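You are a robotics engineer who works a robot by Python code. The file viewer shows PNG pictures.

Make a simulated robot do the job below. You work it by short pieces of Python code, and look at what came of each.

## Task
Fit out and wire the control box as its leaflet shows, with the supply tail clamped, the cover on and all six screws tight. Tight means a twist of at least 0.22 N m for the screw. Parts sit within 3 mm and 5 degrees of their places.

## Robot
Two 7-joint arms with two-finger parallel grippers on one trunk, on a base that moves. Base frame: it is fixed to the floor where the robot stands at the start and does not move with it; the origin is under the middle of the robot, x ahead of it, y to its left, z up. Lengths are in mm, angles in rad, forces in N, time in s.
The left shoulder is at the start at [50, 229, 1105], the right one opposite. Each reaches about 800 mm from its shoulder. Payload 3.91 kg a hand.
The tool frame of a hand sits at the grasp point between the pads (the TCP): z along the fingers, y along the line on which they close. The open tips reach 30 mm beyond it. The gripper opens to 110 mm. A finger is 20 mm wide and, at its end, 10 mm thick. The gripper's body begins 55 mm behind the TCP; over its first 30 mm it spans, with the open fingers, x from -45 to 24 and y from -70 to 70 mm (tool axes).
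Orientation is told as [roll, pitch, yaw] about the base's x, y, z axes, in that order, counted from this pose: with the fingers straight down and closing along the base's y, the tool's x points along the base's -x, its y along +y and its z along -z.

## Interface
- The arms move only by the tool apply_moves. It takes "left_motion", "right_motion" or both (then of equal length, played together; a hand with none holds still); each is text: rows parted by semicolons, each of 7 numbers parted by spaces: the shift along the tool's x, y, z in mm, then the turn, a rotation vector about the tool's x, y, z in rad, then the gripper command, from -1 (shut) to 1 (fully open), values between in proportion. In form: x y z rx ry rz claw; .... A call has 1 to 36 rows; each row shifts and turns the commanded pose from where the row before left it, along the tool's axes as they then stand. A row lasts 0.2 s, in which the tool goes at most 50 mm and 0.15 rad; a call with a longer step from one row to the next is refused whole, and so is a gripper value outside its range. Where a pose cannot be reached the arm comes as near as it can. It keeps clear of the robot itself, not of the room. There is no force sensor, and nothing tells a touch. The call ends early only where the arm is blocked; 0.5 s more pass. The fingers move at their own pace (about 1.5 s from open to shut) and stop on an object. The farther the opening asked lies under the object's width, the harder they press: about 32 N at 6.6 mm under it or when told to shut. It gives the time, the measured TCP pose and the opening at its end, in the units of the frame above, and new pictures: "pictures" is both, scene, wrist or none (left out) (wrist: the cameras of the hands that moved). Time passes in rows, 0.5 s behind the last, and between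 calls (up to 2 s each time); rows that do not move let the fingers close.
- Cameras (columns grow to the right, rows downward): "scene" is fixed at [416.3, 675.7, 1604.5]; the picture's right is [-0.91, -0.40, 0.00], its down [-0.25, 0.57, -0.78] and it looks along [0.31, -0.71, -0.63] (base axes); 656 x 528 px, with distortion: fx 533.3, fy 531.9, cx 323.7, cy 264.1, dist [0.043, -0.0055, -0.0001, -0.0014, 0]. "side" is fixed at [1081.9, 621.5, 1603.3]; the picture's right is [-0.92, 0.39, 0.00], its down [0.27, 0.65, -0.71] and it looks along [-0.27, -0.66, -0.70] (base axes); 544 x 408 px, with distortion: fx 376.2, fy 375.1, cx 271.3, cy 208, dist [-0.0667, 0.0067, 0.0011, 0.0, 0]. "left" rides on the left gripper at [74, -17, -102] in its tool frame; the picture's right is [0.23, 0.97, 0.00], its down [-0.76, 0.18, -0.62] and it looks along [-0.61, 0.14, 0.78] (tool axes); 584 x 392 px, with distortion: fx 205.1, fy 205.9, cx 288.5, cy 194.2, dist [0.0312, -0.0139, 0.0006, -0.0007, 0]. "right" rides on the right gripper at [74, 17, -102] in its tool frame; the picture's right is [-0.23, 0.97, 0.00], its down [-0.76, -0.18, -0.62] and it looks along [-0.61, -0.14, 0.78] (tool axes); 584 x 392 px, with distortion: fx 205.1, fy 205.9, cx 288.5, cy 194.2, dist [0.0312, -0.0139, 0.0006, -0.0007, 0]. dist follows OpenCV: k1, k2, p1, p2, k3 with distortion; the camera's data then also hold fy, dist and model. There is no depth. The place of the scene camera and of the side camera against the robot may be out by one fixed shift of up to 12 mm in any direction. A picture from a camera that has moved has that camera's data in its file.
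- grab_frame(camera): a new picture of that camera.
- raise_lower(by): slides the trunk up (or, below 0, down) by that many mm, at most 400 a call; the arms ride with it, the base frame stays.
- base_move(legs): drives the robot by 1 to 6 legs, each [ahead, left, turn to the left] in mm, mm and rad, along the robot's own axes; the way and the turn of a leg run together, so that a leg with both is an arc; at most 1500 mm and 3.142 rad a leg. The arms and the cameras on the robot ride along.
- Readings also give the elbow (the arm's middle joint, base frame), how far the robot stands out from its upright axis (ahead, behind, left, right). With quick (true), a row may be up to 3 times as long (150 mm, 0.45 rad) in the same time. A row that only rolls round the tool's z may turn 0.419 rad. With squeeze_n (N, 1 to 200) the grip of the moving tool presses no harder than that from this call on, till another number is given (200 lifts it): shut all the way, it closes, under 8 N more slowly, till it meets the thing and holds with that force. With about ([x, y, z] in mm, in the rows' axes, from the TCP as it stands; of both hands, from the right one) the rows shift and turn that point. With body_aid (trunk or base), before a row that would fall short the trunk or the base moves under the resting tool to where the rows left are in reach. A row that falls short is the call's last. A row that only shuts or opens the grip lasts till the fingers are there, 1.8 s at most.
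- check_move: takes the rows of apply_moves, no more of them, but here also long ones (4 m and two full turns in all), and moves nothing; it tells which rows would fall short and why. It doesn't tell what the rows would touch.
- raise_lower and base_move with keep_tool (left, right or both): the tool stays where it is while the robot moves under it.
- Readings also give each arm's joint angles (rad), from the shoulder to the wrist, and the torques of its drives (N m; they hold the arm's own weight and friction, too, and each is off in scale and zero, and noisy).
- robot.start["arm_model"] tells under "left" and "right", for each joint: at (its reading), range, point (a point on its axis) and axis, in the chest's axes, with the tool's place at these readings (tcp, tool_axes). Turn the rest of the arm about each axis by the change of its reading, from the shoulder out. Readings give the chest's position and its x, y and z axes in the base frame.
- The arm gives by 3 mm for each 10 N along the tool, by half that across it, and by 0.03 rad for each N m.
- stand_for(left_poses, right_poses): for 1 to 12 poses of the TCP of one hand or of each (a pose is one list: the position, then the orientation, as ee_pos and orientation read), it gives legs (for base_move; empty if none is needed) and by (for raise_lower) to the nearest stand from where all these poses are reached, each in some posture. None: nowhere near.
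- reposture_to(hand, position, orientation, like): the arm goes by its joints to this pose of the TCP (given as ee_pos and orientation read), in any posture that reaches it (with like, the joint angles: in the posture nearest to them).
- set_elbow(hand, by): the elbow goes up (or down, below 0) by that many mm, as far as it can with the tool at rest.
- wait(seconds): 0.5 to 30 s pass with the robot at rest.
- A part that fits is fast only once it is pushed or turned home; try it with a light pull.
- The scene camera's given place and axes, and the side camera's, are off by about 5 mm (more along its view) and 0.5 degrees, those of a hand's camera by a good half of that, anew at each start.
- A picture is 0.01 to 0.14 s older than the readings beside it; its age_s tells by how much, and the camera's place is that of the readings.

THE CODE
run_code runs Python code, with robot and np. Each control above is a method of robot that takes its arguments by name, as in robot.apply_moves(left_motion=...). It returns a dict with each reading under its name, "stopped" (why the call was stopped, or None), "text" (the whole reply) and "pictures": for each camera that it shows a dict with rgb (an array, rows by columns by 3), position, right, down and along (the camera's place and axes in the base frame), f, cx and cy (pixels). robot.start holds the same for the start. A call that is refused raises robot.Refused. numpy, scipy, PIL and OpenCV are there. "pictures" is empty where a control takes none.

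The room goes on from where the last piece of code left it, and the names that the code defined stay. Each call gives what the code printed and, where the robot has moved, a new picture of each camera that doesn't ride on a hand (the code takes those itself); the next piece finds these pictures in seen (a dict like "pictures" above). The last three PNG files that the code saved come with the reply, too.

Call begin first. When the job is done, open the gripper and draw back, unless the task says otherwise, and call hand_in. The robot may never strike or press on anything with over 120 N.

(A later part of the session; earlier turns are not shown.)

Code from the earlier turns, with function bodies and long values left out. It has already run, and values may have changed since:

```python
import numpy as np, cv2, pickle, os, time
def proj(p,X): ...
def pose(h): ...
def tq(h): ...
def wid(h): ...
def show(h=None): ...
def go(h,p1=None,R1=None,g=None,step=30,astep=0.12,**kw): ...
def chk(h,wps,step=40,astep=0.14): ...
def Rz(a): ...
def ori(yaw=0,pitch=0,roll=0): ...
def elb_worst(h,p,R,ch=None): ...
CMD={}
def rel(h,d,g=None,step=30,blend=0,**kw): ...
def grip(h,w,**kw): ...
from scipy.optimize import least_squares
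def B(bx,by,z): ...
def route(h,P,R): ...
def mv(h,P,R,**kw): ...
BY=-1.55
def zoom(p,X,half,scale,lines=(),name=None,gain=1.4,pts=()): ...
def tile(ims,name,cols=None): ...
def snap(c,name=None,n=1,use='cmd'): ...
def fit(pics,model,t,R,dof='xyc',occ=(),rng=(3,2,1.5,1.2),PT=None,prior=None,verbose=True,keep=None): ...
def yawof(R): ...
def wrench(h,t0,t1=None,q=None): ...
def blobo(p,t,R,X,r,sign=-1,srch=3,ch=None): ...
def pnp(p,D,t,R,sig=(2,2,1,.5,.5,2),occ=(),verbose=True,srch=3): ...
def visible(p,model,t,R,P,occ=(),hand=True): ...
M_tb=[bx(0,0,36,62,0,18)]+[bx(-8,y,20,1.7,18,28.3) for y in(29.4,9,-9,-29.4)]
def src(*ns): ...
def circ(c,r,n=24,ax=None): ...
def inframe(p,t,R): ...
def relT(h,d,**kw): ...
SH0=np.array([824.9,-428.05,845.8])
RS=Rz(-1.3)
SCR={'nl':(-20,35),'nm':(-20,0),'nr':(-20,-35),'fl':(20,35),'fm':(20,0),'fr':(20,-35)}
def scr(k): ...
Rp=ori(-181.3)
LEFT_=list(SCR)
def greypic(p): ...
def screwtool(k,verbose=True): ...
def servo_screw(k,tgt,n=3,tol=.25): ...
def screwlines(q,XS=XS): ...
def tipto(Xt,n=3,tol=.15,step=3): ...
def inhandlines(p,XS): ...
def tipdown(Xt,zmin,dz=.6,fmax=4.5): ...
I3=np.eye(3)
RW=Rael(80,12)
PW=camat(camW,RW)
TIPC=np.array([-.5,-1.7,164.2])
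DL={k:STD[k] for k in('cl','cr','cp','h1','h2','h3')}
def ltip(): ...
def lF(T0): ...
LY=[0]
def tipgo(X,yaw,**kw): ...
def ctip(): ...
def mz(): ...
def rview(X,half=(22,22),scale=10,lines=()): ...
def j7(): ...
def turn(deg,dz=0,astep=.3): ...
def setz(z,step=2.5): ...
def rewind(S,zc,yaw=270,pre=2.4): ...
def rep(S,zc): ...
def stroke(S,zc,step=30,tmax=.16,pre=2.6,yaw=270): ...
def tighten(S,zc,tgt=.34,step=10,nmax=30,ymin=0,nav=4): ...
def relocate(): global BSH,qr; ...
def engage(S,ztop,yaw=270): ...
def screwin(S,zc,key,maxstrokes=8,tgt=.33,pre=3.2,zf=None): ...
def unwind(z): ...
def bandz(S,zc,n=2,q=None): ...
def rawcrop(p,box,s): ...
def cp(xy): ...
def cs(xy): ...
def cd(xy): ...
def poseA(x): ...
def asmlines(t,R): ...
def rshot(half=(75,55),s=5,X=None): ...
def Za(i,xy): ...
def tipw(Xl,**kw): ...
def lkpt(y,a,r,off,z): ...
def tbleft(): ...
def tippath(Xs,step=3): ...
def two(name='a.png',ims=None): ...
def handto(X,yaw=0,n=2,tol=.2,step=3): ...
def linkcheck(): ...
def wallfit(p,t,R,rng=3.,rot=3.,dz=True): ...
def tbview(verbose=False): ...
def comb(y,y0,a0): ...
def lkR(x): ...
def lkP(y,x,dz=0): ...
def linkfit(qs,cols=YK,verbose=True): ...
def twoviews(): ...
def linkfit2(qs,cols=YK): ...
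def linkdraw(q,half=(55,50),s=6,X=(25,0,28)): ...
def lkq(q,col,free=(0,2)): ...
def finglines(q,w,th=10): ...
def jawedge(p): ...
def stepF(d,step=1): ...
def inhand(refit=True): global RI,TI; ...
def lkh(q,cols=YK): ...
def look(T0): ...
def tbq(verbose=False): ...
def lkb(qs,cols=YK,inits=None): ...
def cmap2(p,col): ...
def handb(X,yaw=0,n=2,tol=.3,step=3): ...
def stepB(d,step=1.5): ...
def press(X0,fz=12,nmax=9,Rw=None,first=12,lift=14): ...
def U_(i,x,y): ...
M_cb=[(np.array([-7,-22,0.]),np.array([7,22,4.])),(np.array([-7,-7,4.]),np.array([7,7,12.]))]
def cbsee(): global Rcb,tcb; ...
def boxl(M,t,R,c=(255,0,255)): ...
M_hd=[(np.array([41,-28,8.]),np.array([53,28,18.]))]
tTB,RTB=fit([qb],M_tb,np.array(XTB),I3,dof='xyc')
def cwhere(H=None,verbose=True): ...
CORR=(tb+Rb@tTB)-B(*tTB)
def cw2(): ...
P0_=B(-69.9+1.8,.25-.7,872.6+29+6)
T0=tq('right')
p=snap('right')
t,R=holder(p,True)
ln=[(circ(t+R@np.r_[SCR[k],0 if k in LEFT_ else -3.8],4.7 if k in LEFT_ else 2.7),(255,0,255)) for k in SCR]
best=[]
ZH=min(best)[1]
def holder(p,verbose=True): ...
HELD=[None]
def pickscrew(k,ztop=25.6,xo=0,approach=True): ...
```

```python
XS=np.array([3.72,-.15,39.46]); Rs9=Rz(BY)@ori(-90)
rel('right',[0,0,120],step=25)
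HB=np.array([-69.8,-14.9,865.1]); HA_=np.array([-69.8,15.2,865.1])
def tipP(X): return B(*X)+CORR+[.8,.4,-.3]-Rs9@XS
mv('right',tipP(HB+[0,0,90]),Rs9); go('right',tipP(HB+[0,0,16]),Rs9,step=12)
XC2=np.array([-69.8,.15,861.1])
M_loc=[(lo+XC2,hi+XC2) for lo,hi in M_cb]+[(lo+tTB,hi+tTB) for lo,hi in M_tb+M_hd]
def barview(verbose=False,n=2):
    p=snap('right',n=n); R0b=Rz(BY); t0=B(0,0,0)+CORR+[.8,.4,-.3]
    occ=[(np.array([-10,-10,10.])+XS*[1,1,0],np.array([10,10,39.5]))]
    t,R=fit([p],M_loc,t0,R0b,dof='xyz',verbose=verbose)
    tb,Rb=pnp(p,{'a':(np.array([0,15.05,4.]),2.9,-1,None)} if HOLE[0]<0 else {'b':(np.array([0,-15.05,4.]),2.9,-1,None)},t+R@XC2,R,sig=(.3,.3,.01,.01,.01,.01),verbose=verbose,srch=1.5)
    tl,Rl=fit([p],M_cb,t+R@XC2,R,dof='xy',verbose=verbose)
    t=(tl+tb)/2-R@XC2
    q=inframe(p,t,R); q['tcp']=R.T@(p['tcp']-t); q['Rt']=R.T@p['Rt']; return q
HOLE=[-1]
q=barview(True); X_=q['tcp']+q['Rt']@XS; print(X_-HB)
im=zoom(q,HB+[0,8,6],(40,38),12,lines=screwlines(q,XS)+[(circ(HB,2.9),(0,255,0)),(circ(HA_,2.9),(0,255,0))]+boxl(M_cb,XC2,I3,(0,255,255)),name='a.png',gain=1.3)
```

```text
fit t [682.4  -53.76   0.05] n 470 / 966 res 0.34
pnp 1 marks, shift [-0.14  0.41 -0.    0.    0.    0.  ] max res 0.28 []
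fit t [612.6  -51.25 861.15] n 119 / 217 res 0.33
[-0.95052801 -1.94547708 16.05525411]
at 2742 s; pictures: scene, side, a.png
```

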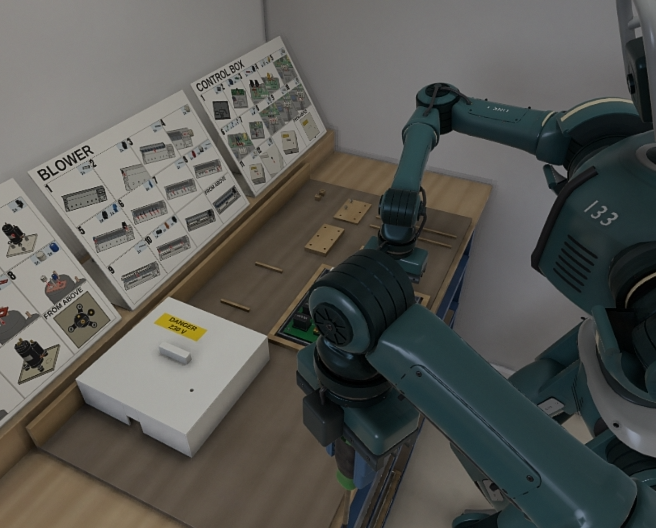

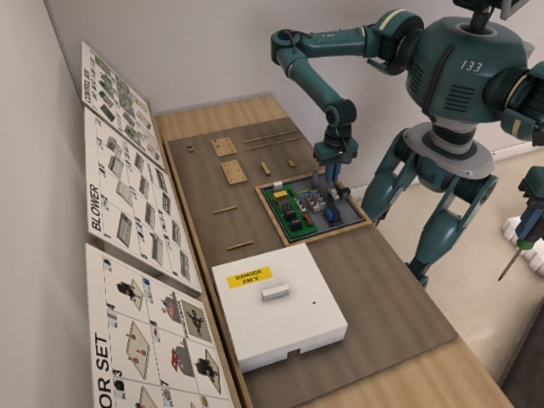

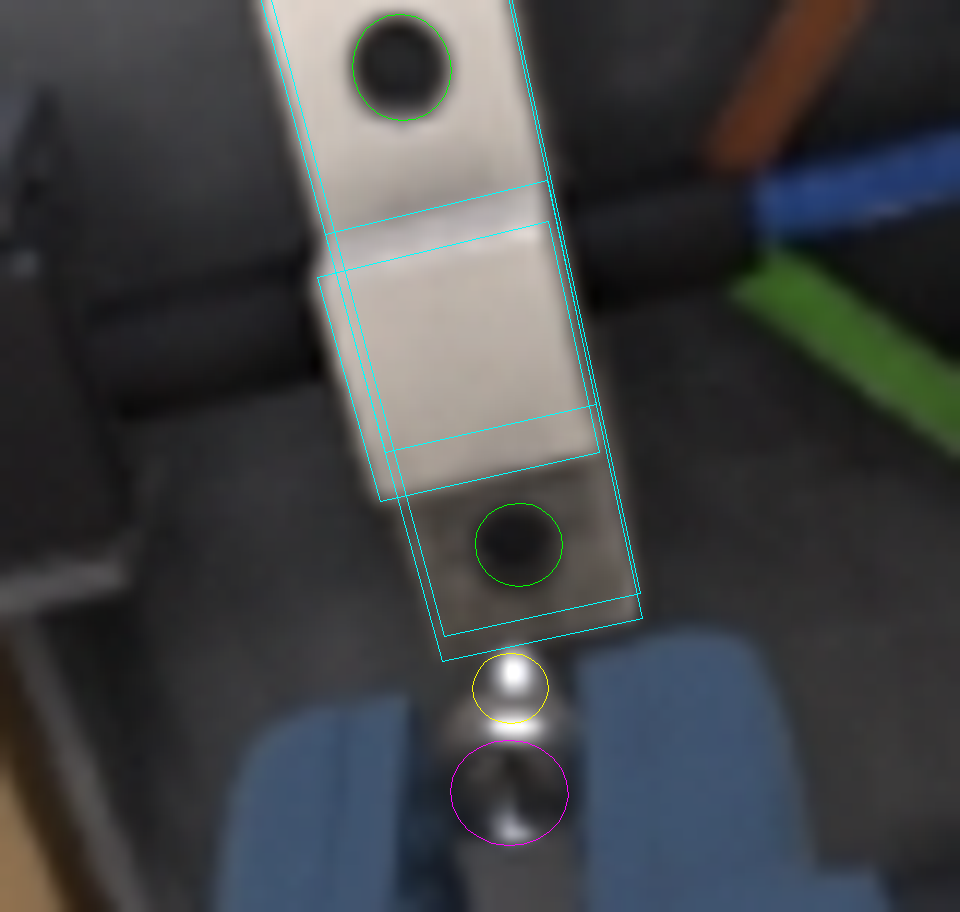

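```python
M_cb=[(np.array([-7,-22,0.]),np.array([7,22,4.])),(np.array([-7,-7,4.]),np.array([7,7,13.]))]
XC2=np.array([-69.8,.15,860.8]); HB[2]=HA_[2]=864.8
M_loc=[(lo+XC2,hi+XC2) for lo,hi in M_cb]+[(lo+tTB,hi+tTB) for lo,hi in M_tb+M_hd]
def tipnow(verbose=False,n=1):
    q=barview(verbose); return q,q['tcp']+q['Rt']@XS
q,X_=tipto(HB+[0,0,7],step=4,n=1); q,X_=tipto(HB+[0,0,3],n=3,tol=.25)
i1=zoom(q,HB+[0,3,6],(26,26),13,lines=screwlines(q,XS)+[(circ(HB,2.9),(0,255,0))],gain=1.6)
q,X_=tipdown(HB,858.8)
i2=zoom(q,HB+[0,3,6],(26,26),13,lines=screwlines(q,XS)+[(circ(HB,2.9),(0,255,0))],gain=1.6); tile([i1,i2],'a.png',2)
```

```text
tip at [-69.39 -14.   872.12]
tip at [-69.69 -14.8  868.33]
[-69.5  -14.76 867.26] lag -0.47 F [-0.3  0.8 -0.7]
[-69.53 -14.76 866.65] lag -0.49 F [-0.8  0.1  0.8]
[-69.5  -14.68 866.18] lag -0.35 F [-0.2  0.9 -0.7]
[-69.52 -14.67 865.58] lag -0.36 F [-0.6 -0.1  0.4]
[-69.49 -14.59 865.05] lag -0.29 F [-0.3  0.8 -0.7]
[-69.52 -14.61 864.47] lag -0.26 F [-0.9 -0.3  0.6]
[-69.47 -14.58 863.87] lag -0.27 F [-0.4  0.8 -0.6]
[-69.52 -14.54 862.7 ] lag -0.83 F [-0.6  0.5 -0.6]
[-69.58 -14.54 862.19] lag -0.74 F [-0.9 -0.9  1. ]
[-70.25 -14.65 861.65] lag -0.69 F [-1.2 -2.2  0.1]
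[-70.56 -14.95 861.04] lag -0.70 F [-0.5 -2.1  1. ]
[-69.62 -14.56 859.7 ] lag -1.44 F [-1.4 -2.3  0.1]
[-69.89 -14.73 859.53] lag -1.00 F [-0.5 -1.9  1.4]
[-69.82 -14.81 858.86] lag -1.07 F [-0.7  0.6 -0.8]
[-69.85 -14.79 858.45] lag -0.89 F [-0.6  0.5  0.6]
[-69.89 -14.77 858.47] lag -0.27 F [-0.7  0.   0.4]
at 2750 s; pictures: scene, side, a.png
```

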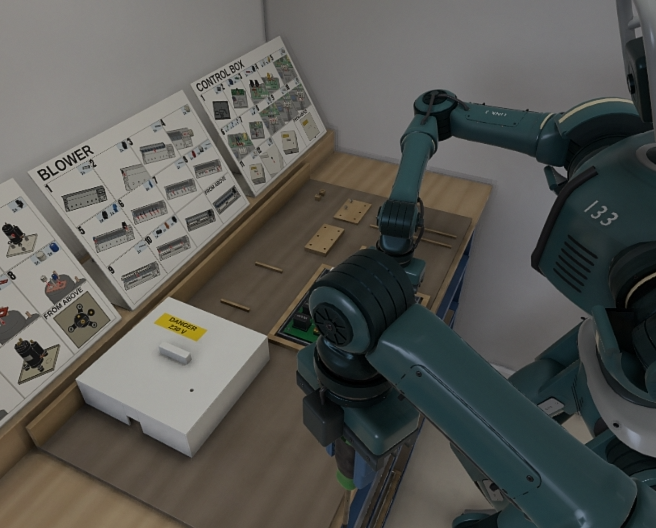

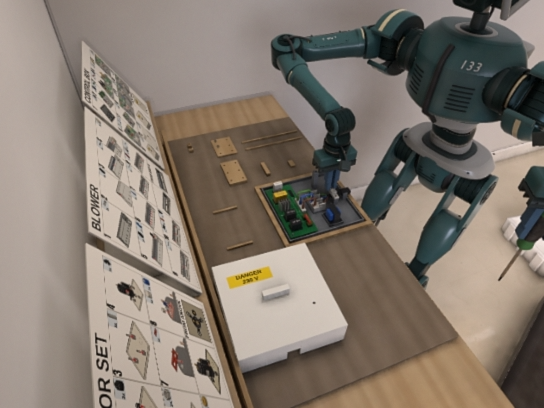

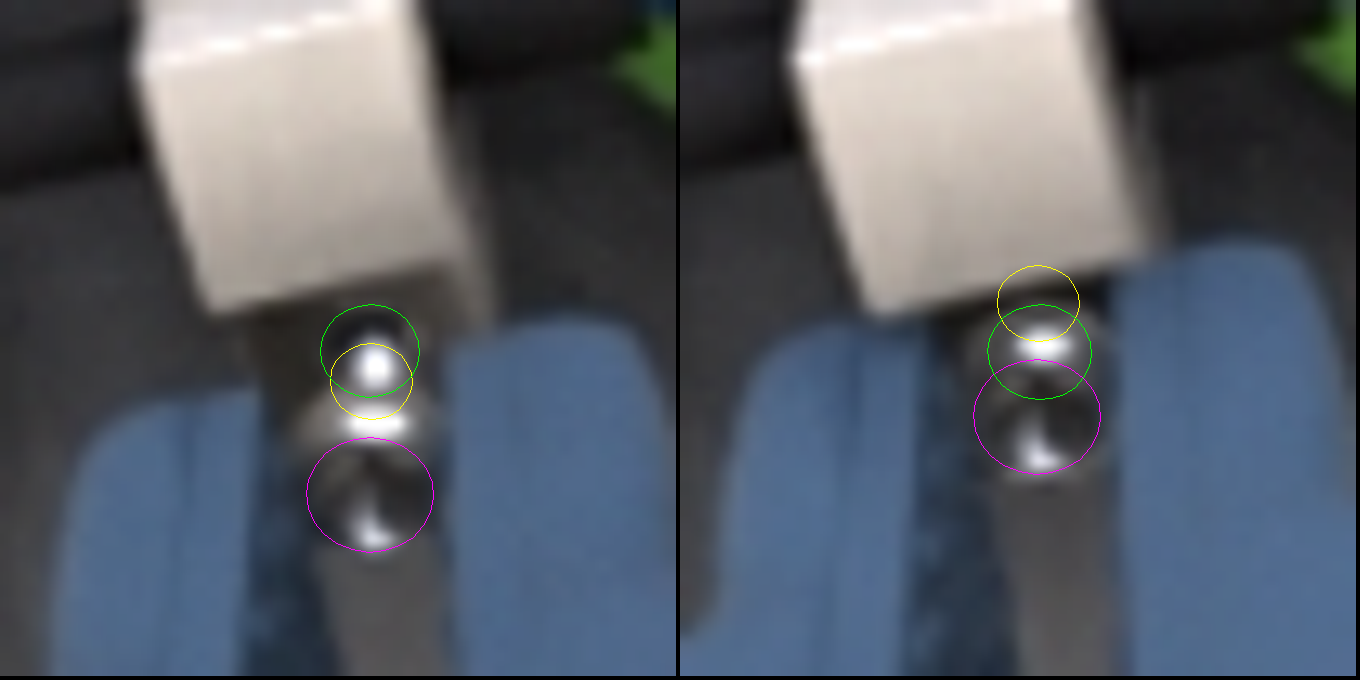

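```python
grip('right',14); q1,X_=tipnow(); rel('right',[0,0,25],step=5); q2,_=tipnow()
tile([zoom(q,HB+[0,3,6],(30,30),11,gain=1.5,lines=[(circ(HB+[0,0,7.5],3.4),(255,0,255))]) for q in(q1,q2)],'b.png',2)
XS=pickscrew('fm',25.8,xo=-4)
```

```text
holder ['fl', 'fm', 'fr'] [ 0.51  0.42 -0.67 -0.07] 0.9
head top in tool [-3.32 -0.53 38.87]
holder ['fm', 'fr'] [ 1.62 -0.04  1.6  -0.15] 2.8
head top in tool [-2.98  0.73 29.01]
[-3.09  0.65 25.77]
[-4.08  0.12 26.02]
holder ['nr', 'fr'] [ 0.6  -0.09 -0.28 -0.21] 1.0
head top in tool [-5.18  0.25 27.78]
8.5 8.3
XS [-5.18  0.1  41.38]
at 2765 s; pictures: scene, side, b.png, a.png
```

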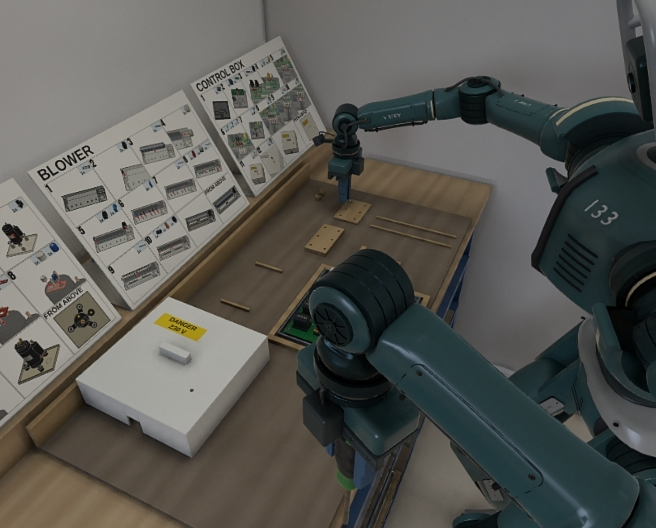

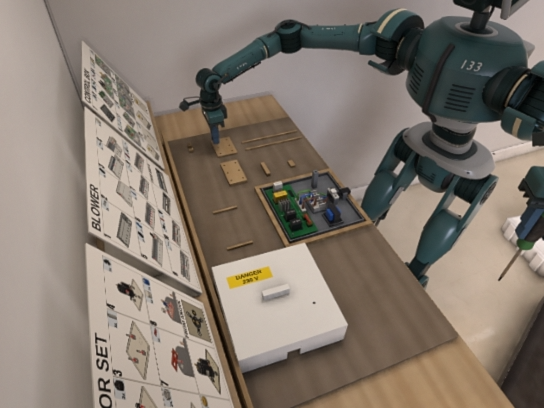

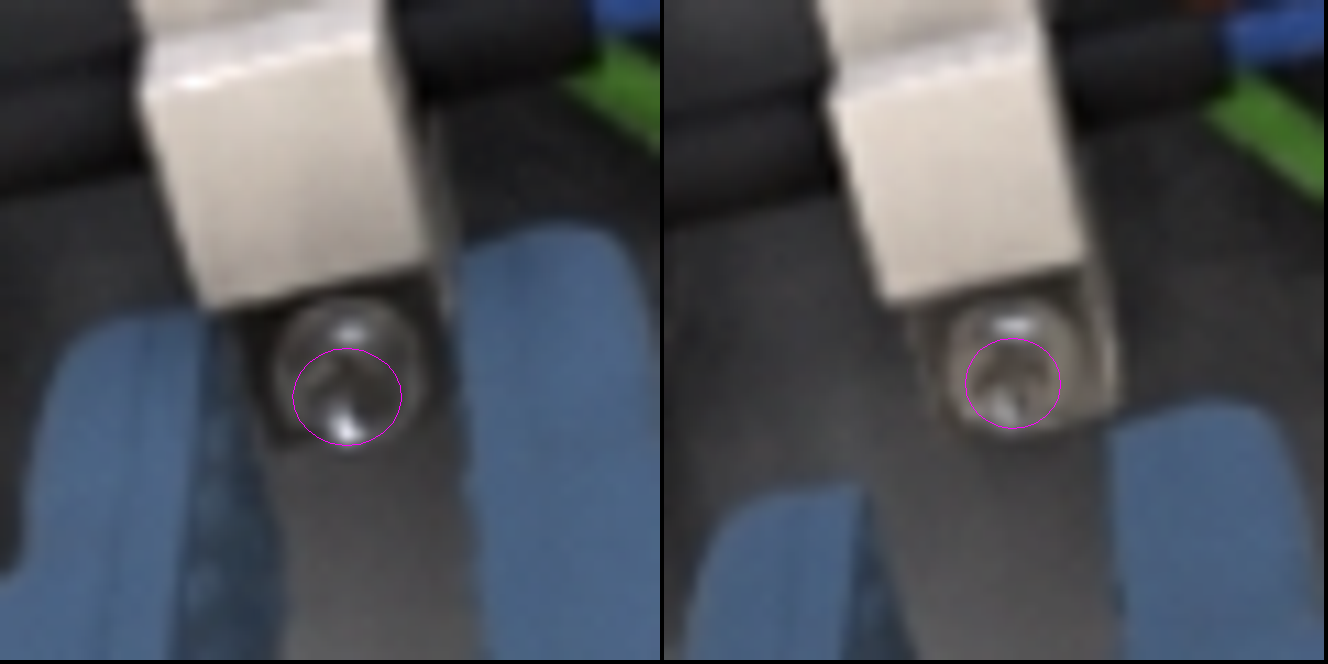

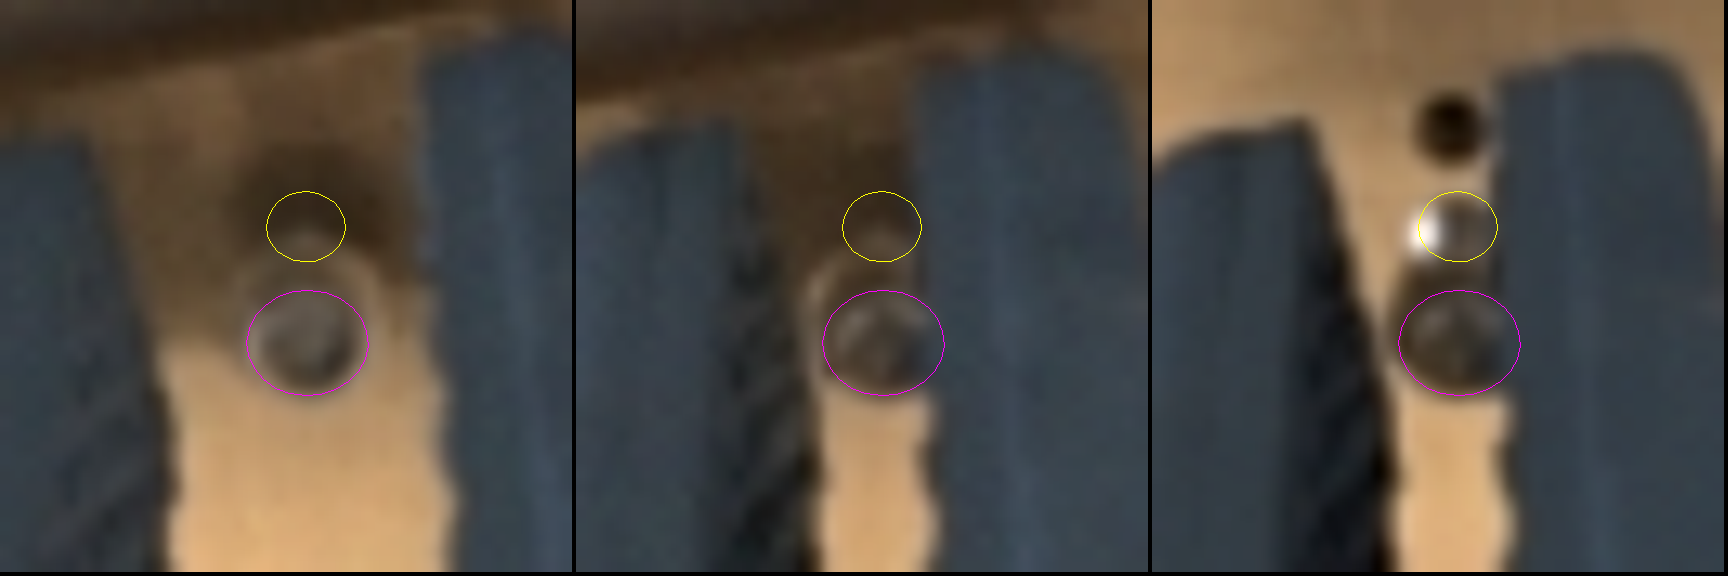

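```python
XS=np.array([-5.05,-.15,41.2]); HOLE[0]=1
rel('right',[0,0,120],step=25)
mv('right',tipP(HA_+[0,0,90]),Rs9); go('right',tipP(HA_+[0,0,16]),Rs9,step=12)
def barview(verbose=False,n=2):
    p=snap('right',n=n); R0b=Rz(BY); t0=B(0,0,0)+CORR+[1.2,.8,-.3]
    t,R=fit([p],M_loc,t0,R0b,dof='xyz',verbose=verbose)
    tl,Rl=fit([p],M_cb,t+R@XC2,R,dof='xy',verbose=verbose); t=(tl-R@XC2)*.6+t*.4
    q=inframe(p,t,R); q['tcp']=R.T@(p['tcp']-t); q['Rt']=R.T@p['Rt']; return q
q=barview(True); X_=q['tcp']+q['Rt']@XS; print(X_-HA_)
i1=zoom(q,HA_+[0,0,6],(30,30),12,lines=screwlines(q,XS)+[(circ(HA_,2.9),(0,255,0))]+boxl(M_cb,XC2,I3,(0,255,255)),gain=1.3)
q,X_=tipto(HA_+[0,0,7],step=4,n=1); q,X_=tipto(HA_+[0,0,3.5],n=3,tol=.25)
i2=zoom(q,HA_+[0,0,6],(30,30),12,lines=screwlines(q,XS)+[(circ(HA_,2.9),(0,255,0))]+boxl(M_cb,XC2,I3,(0,255,255)),gain=1.5); tile([i1,i2],'a.png',2)
```

```text
fit t [682.48 -54.62   0.35] n 415 / 827 res 0.35
fit t [612.38 -51.71 861.15] n 43 / 83 res 0.31
[-1.28011695 -0.68764233 16.07142912]
tip at [-69.93  15.57 871.95]
tip at [-69.8   14.95 868.84]
at 2774 s; pictures: scene, side, a.png
```

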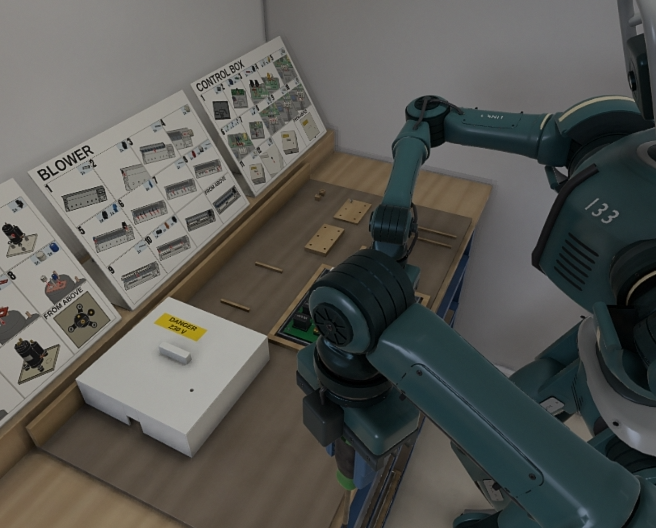

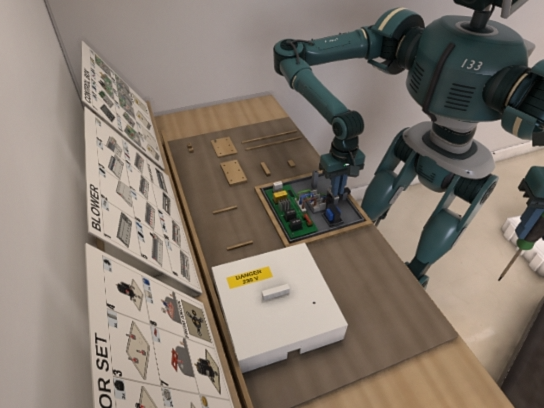

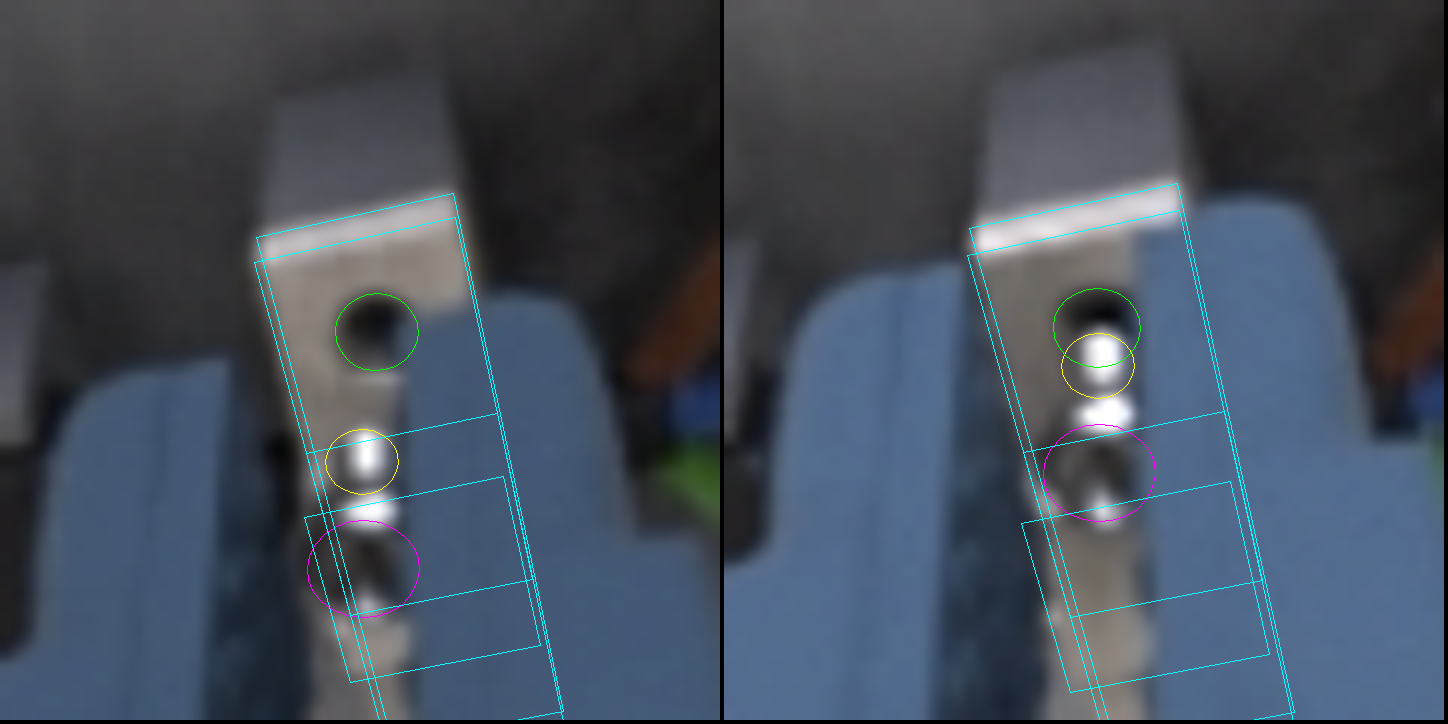

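```python
q,X_=tipdown(HA_,859.0)
i2=zoom(q,HA_+[0,0,6],(30,30),12,lines=screwlines(q,XS)+[(circ(HA_,2.9),(0,255,0))],gain=1.5); tile([i2],'a.png')
```

```text
[-69.67  14.93 868.29] lag 0.09 F [-0.2  2.7 -1.6]
[-69.78  14.94 867.89] lag 0.29 F [-0.2  2.9 -0.7]
[-69.87  15.14 867.16] lag 0.16 F [ 0.2  3.  -1.9]
[-69.85  15.19 866.87] lag 0.47 F [-0.3  1.8 -0.5]
[-69.82  15.05 866.05] lag 0.25 F [-0.2  2.7 -1.8]
[-69.79  15.65 865.03] lag -0.17 F [-0.2  2.4 -1.7]
[-69.91  15.43 864.61] lag 0.01 F [-0.3  1.8 -0.4]
[-69.87  15.48 863.86] lag -0.14 F [ 0.1  3.  -1.9]
[-70.01  15.26 862.82] lag -0.58 F [-0.4  2.6 -1.5]
[-69.98  15.29 862.41] lag -0.39 F [-0.7  1.3 -0.3]
[-69.73  15.33 862.14] lag -0.06 F [-0.2  2.9 -1.6]
[-69.87  15.27 861.37] lag -0.23 F [-0.3  2.2 -0.6]
[-69.99  15.35 861.04] lag 0.04 F [-0.   2.9 -1.8]
[-70.07  15.35 860.37] lag -0.03 F [-0.6  1.5 -0.8]
[-69.66  15.48 859.85] lag 0.06 F [-0.3  2.8 -1.6]
[-69.7   15.46 859.4 ] lag 0.20 F [-0.4  1.7 -0.5]
[-69.92  15.41 859.  ] lag 0.40 F [-0.2  2.5 -2.4]
at 2781 s; pictures: scene, side, a.png
```

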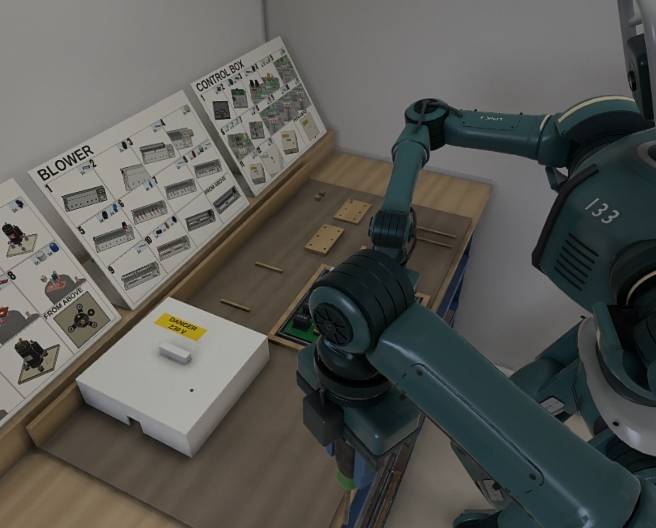

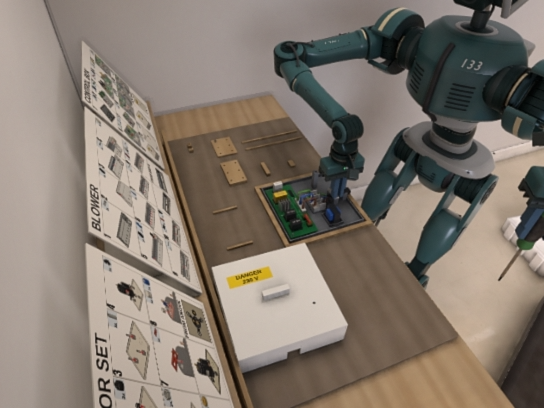

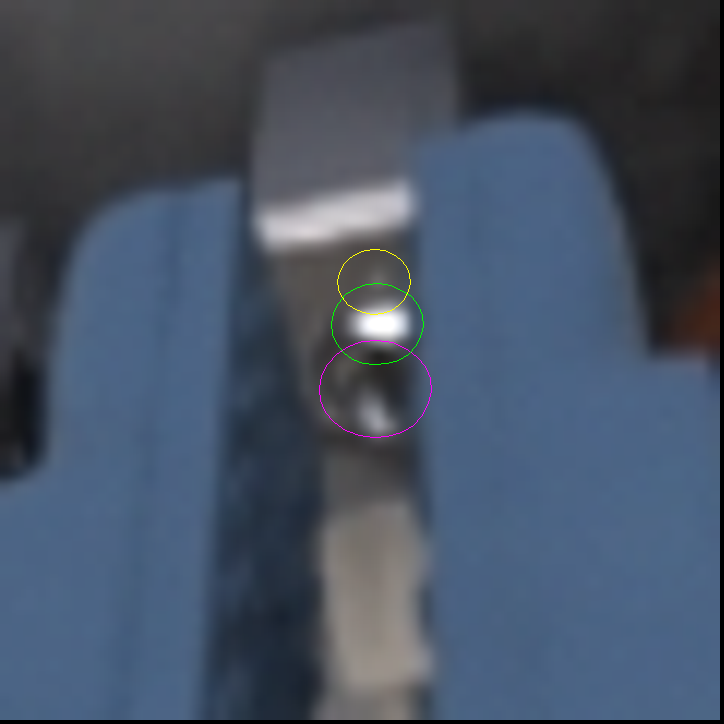

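```python
grip('right',14); rel('right',[0,0,25],step=5); grip('right',70); q2=barview()
i1=zoom(q2,[-69.8,0,868],(36,36),9,gain=1.4,lines=[(circ(h+[0,0,7.5],3.4),(255,0,255)) for h in(HA_,HB)])
rel('right',[0,0,80],step=20); grip('right',110)
dB=np.array([2.3,-.7,0])
print(chk('right',route('right',PW+dB+[0,-50,60],RW)+[(PW+dB+[0,-50,40],RW),(PW+dB,RW)]))
tile([i1],'a.png')
print(list(DL), TIPC, CMD['right'][0])
```

```text
every row is in reach
['cl', 'cr', 'cp', 'h1', 'h2', 'h3'] [ -0.5  -1.7 164.2] [ 612.59138377  -31.78471814 1004.05138348]
at 2786 s; pictures: scene, side, a.png
```

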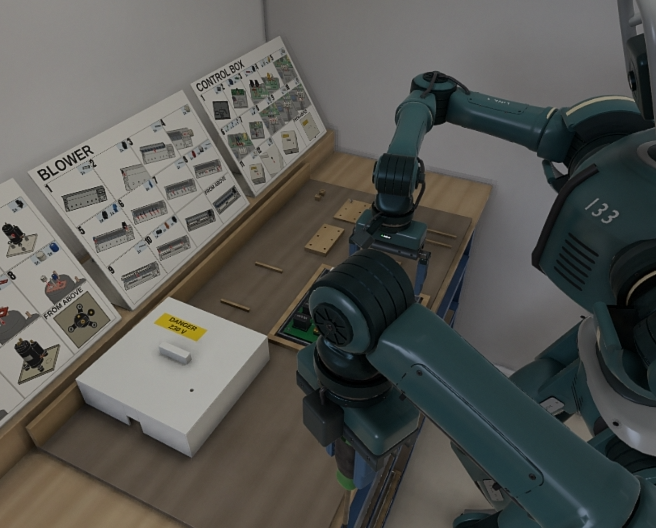

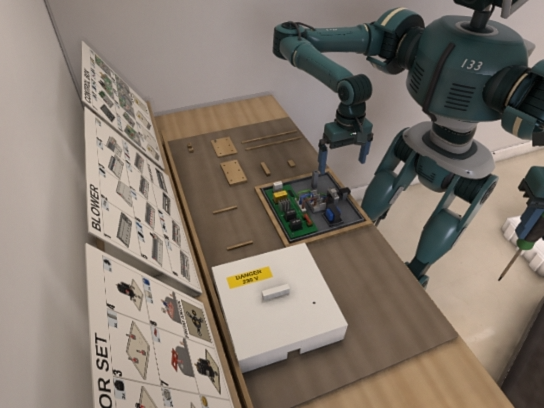

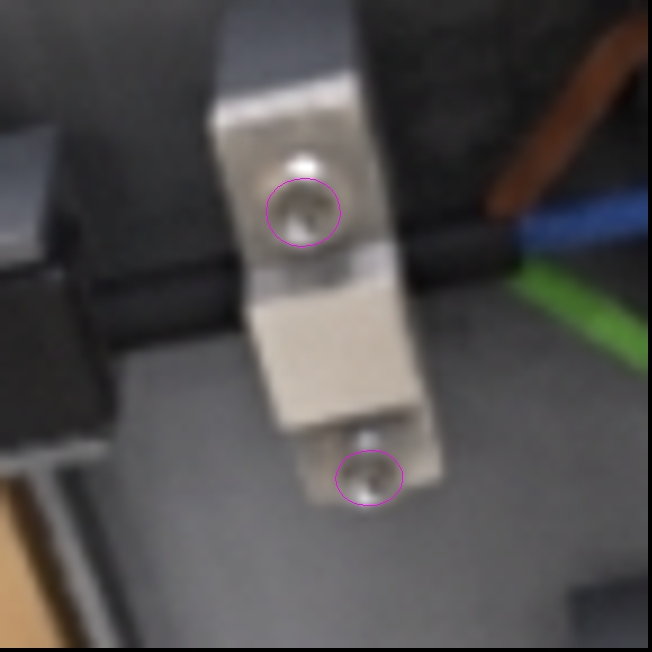

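```python
mv('right',PW+dB+[0,-50,110],RW); go('right',PW+dB+[0,-50,40],RW,step=15); go('right',PW+dB,RW,step=8); robot.wait(seconds=.5)
def boxloc(h,verbose=True,t0=None,dof='xyz',M=None,occ=()):
    p=snap(h,n=3); t0=B(0,0,0)+dB if t0 is None else t0
    t,R=fit([p],M or M_loc,t0,Rz(BY),dof=dof,verbose=verbose,occ=occ)
    q=inframe(p,t,R); q['tcp']=R.T@(p['tcp']-t); q['Rt']=R.T@p['Rt']; q['box']=(t,R); return q
M_cp=[(np.array([-51.95,-76.42,836.3]),np.array([-37.95,-62.42,897.4]))]
qr=boxloc('right',M=M_loc+M_cp); print(qr['position'],qr['box'][0]-B(0,0,0))
hl=[(circ(h+[0,0,7.5],3.4),(255,255,0)) for h in(HA_,HB)]
im=zoom(qr,[-55,-10,868],(70,50),10,gain=1.3,lines=boxl(M_loc+M_cp,np.zeros(3),I3)+hl,name='a.png')
im=zoom(qr,[-70,0,868],(30,26),20,gain=1.5,name='b.png')
```

```text
fit t [681.75 -55.36  -1.51] n 468 / 953 res 0.39
[ -50.30389827 -163.15661154  993.76566893] [ 1.850928   -2.06109418 -1.51254665]
at 2794 s; pictures: scene, side, a.png, b.png
```

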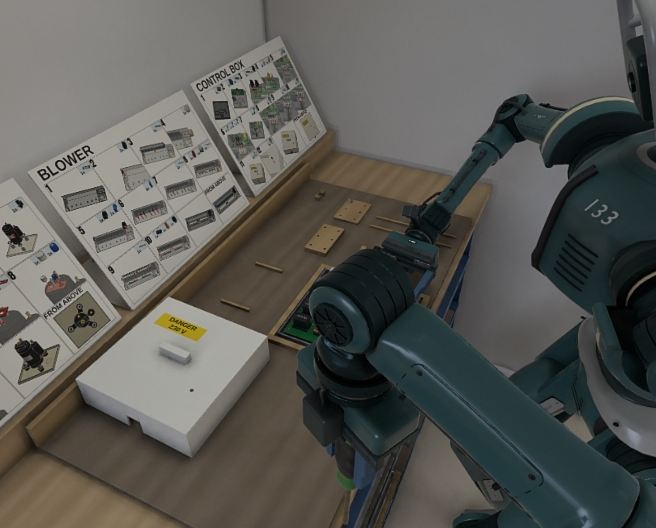

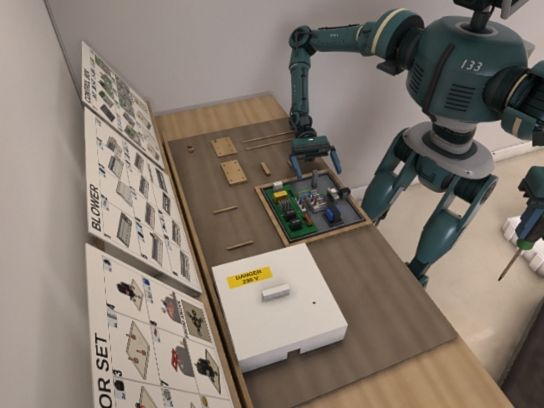

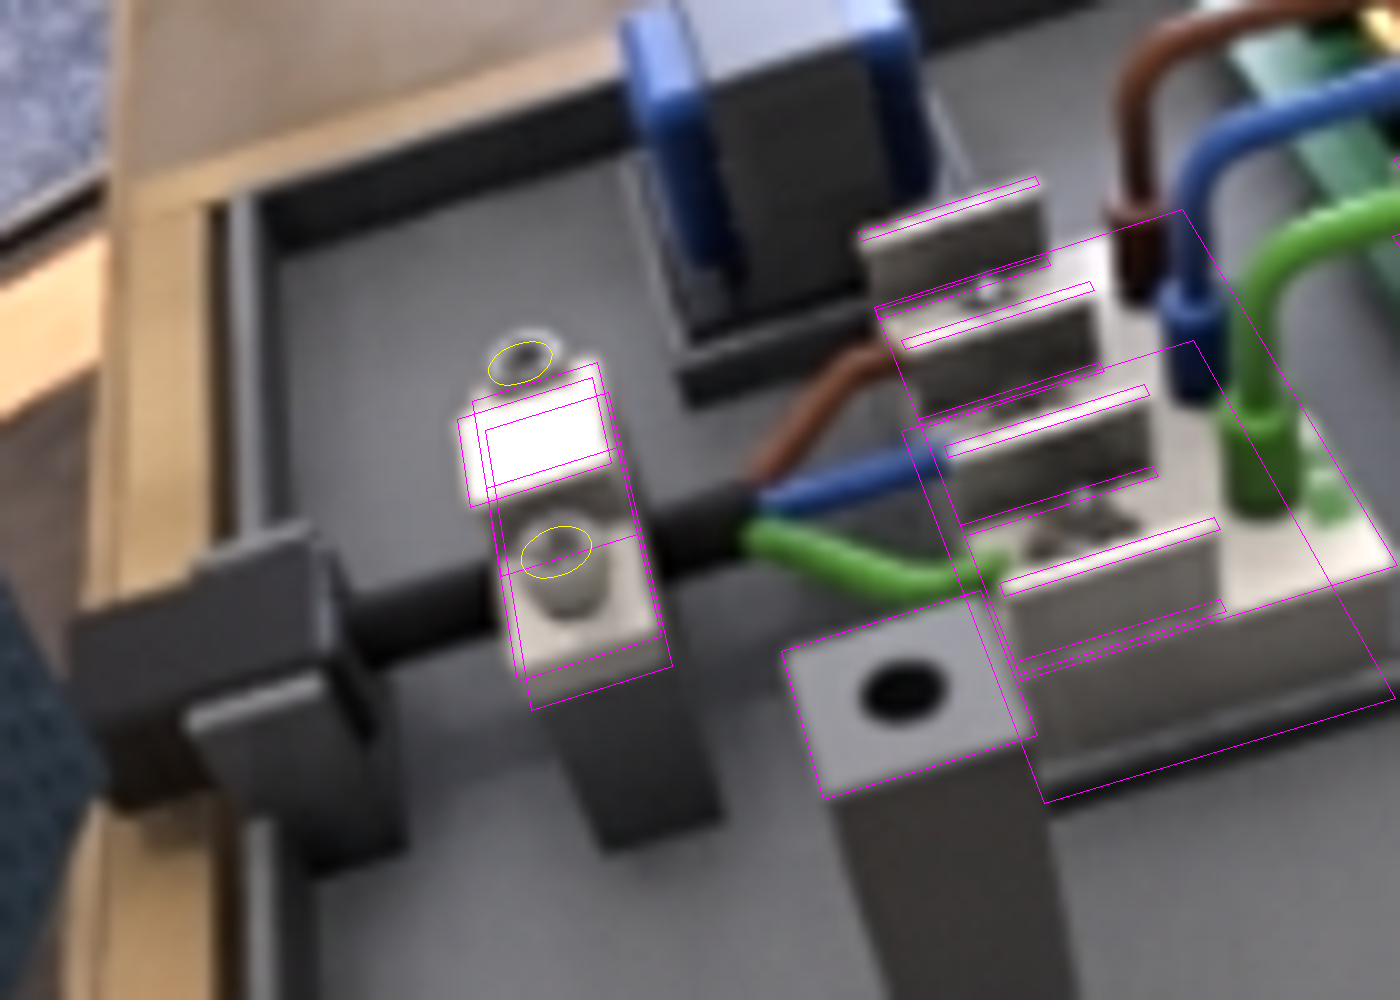

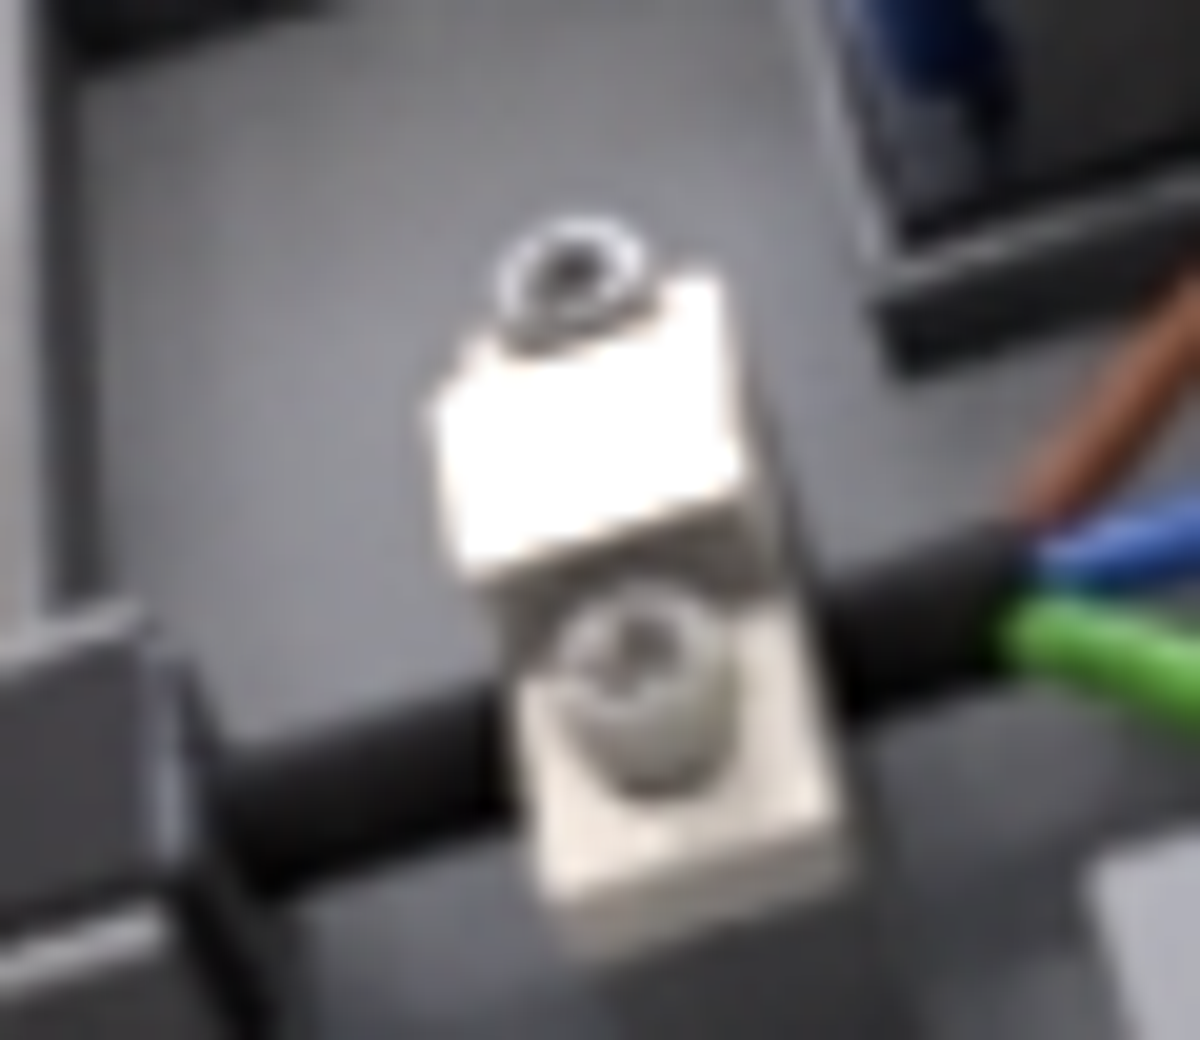

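```python
TOFF=np.array([1.4,-1.2,-1.5])+dB
Sb=np.array([-69.6,-14.8]); Sa=np.array([-69.6,15.3]); ZTOP=872.4
LY[0]=yawof(Rz(BY).T@CMD['left'][1]@ori(0).T); print(LY)
tipgo([-70,90,985],130); tipgo([*Sb,935],200,step=15); tipgo([*Sb,900],270,step=10); tipgo([*Sb,ZTOP+6],270,step=5); robot.wait(seconds=.5)
def shaftl(S,z): return [(np.array([[*S,z],[*S,z+40]]),(255,0,255)),(circ([*S,z+15.8],3),(0,255,255))]
def both(S,z):
    i1=rview([*S,z+3],(24,26),12,lines=shaftl(S,z)+hl)
    ql=boxloc('left',False,t0=B(*TOFF),occ=()); tip=ql['tcp']+ql['Rt']@TIPC; print('left cam tip',(tip-[*S,z]).round(2),'band z %.2f'%(bandz(S,z)-z))
    i2=zoom(ql,[*S,z-3],(24,26),12,gain=1.3,lines=boxl(M_cb,XC2,I3)+hl+[(circ(tip,1),(0,255,255))]); return [i1,i2]
tile(both(Sb,ZTOP+6),'a.png',2); show()
```

```text
[62.799188299484996]
left cam tip [ 1.82 -1.47 -6.98] band z -0.83
left [613.3, -68.2, 1041.4] [0.0, 0.003, -1.598] w 32.1 q [2.28, -0.19, -2.15, 1.56, -0.72, 1.03, 2.57] elb [464.2, 149.4, 1372.1]
right [624.0, -130.8, 903.5] [0.012, 1.363, -1.724] w 109.3 q [0.8, 1.27, -1.58, 2.02, 0.36, 0.4, -2.61] elb [480.6, -539.0, 1108.4]
t 2803.6 base [224.2, -71.9, 0.257] chest [224.7, -70.4, 1184.7] out [443.0, 295.0, 295.0, 582.0]
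at 2804 s; pictures: scene, side, a.png
```

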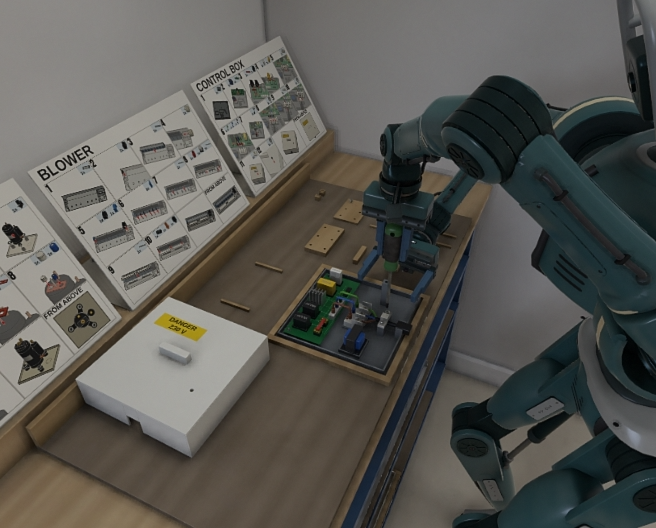

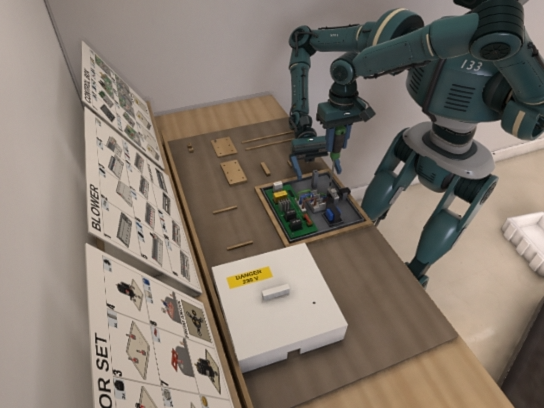

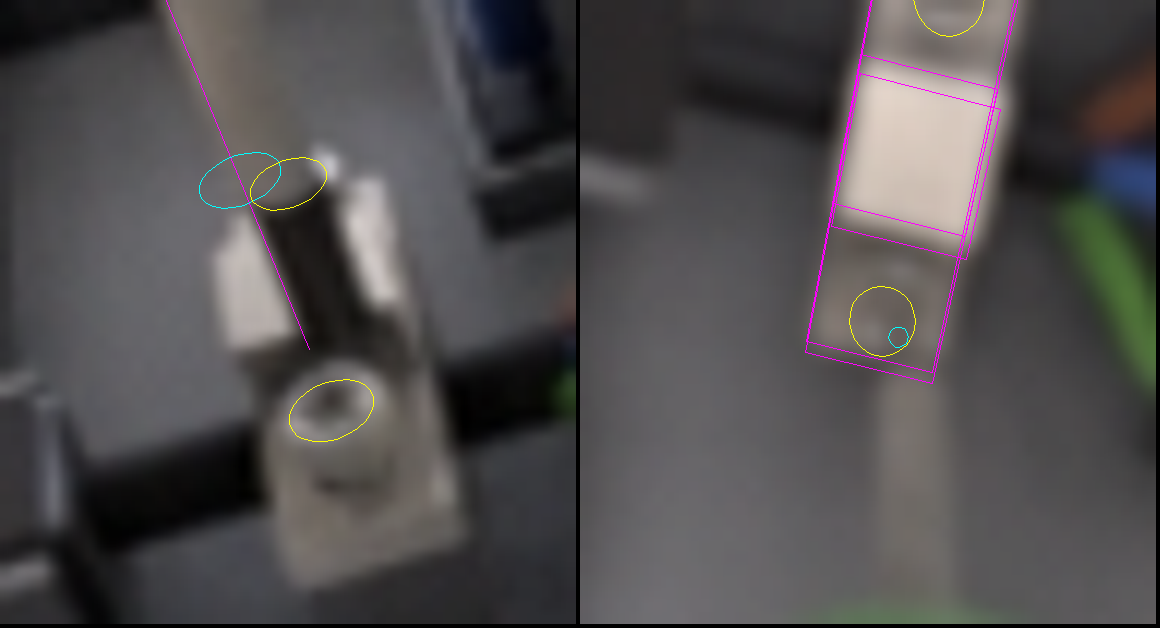

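```python
TOFF=TOFF+[-2.2,0,0]
ims=[];ims2=[]
for yw in(270,180,90,0):
    tipgo([*Sb,ZTOP+7],yw,step=5); robot.wait(seconds=.5)
    qr=boxloc('right',False,M=M_loc[2:]+M_cp,t0=qr['box'][0]); 
    ims.append(rview([*Sb,ZTOP+10],(20,26),11,lines=shaftl(Sb,ZTOP+7)+hl[1:]))
    ql=boxloc('left',False,t0=B(*TOFF),dof='xy'); tip=ql['tcp']+ql['Rt']@TIPC; print(yw,qr['position'].round(1),'left cam tip',(tip-[*Sb,ZTOP+7]).round(2),'band z %.2f'%(bandz(Sb,ZTOP+7)-ZTOP-7))
    ims2.append(zoom(ql,[*Sb,ZTOP+2],(20,20),11,gain=1.6,lines=boxl(M_cb,XC2,I3)+hl+[(circ(tip,1),(0,255,255))]))
tile(ims,'a.png',4); tile(ims2,'b.png',4)
```

```text
270 [ -50.2 -163.3  993.8] left cam tip [-1.69 -0.31 -0.17] band z -0.85
180 [ -50.3 -163.3  993.8] left cam tip [-0.49 -0.09  0.1 ] band z -1.41
90 [ -50.3 -163.4  993.8] left cam tip [ 0.38 -0.49 -0.34] band z -0.24
0 [ -50.2 -163.6  994. ] left cam tip [ 0.93 -1.96 -0.49] band z -0.53
at 2816 s; pictures: scene, side, a.png, b.png
```

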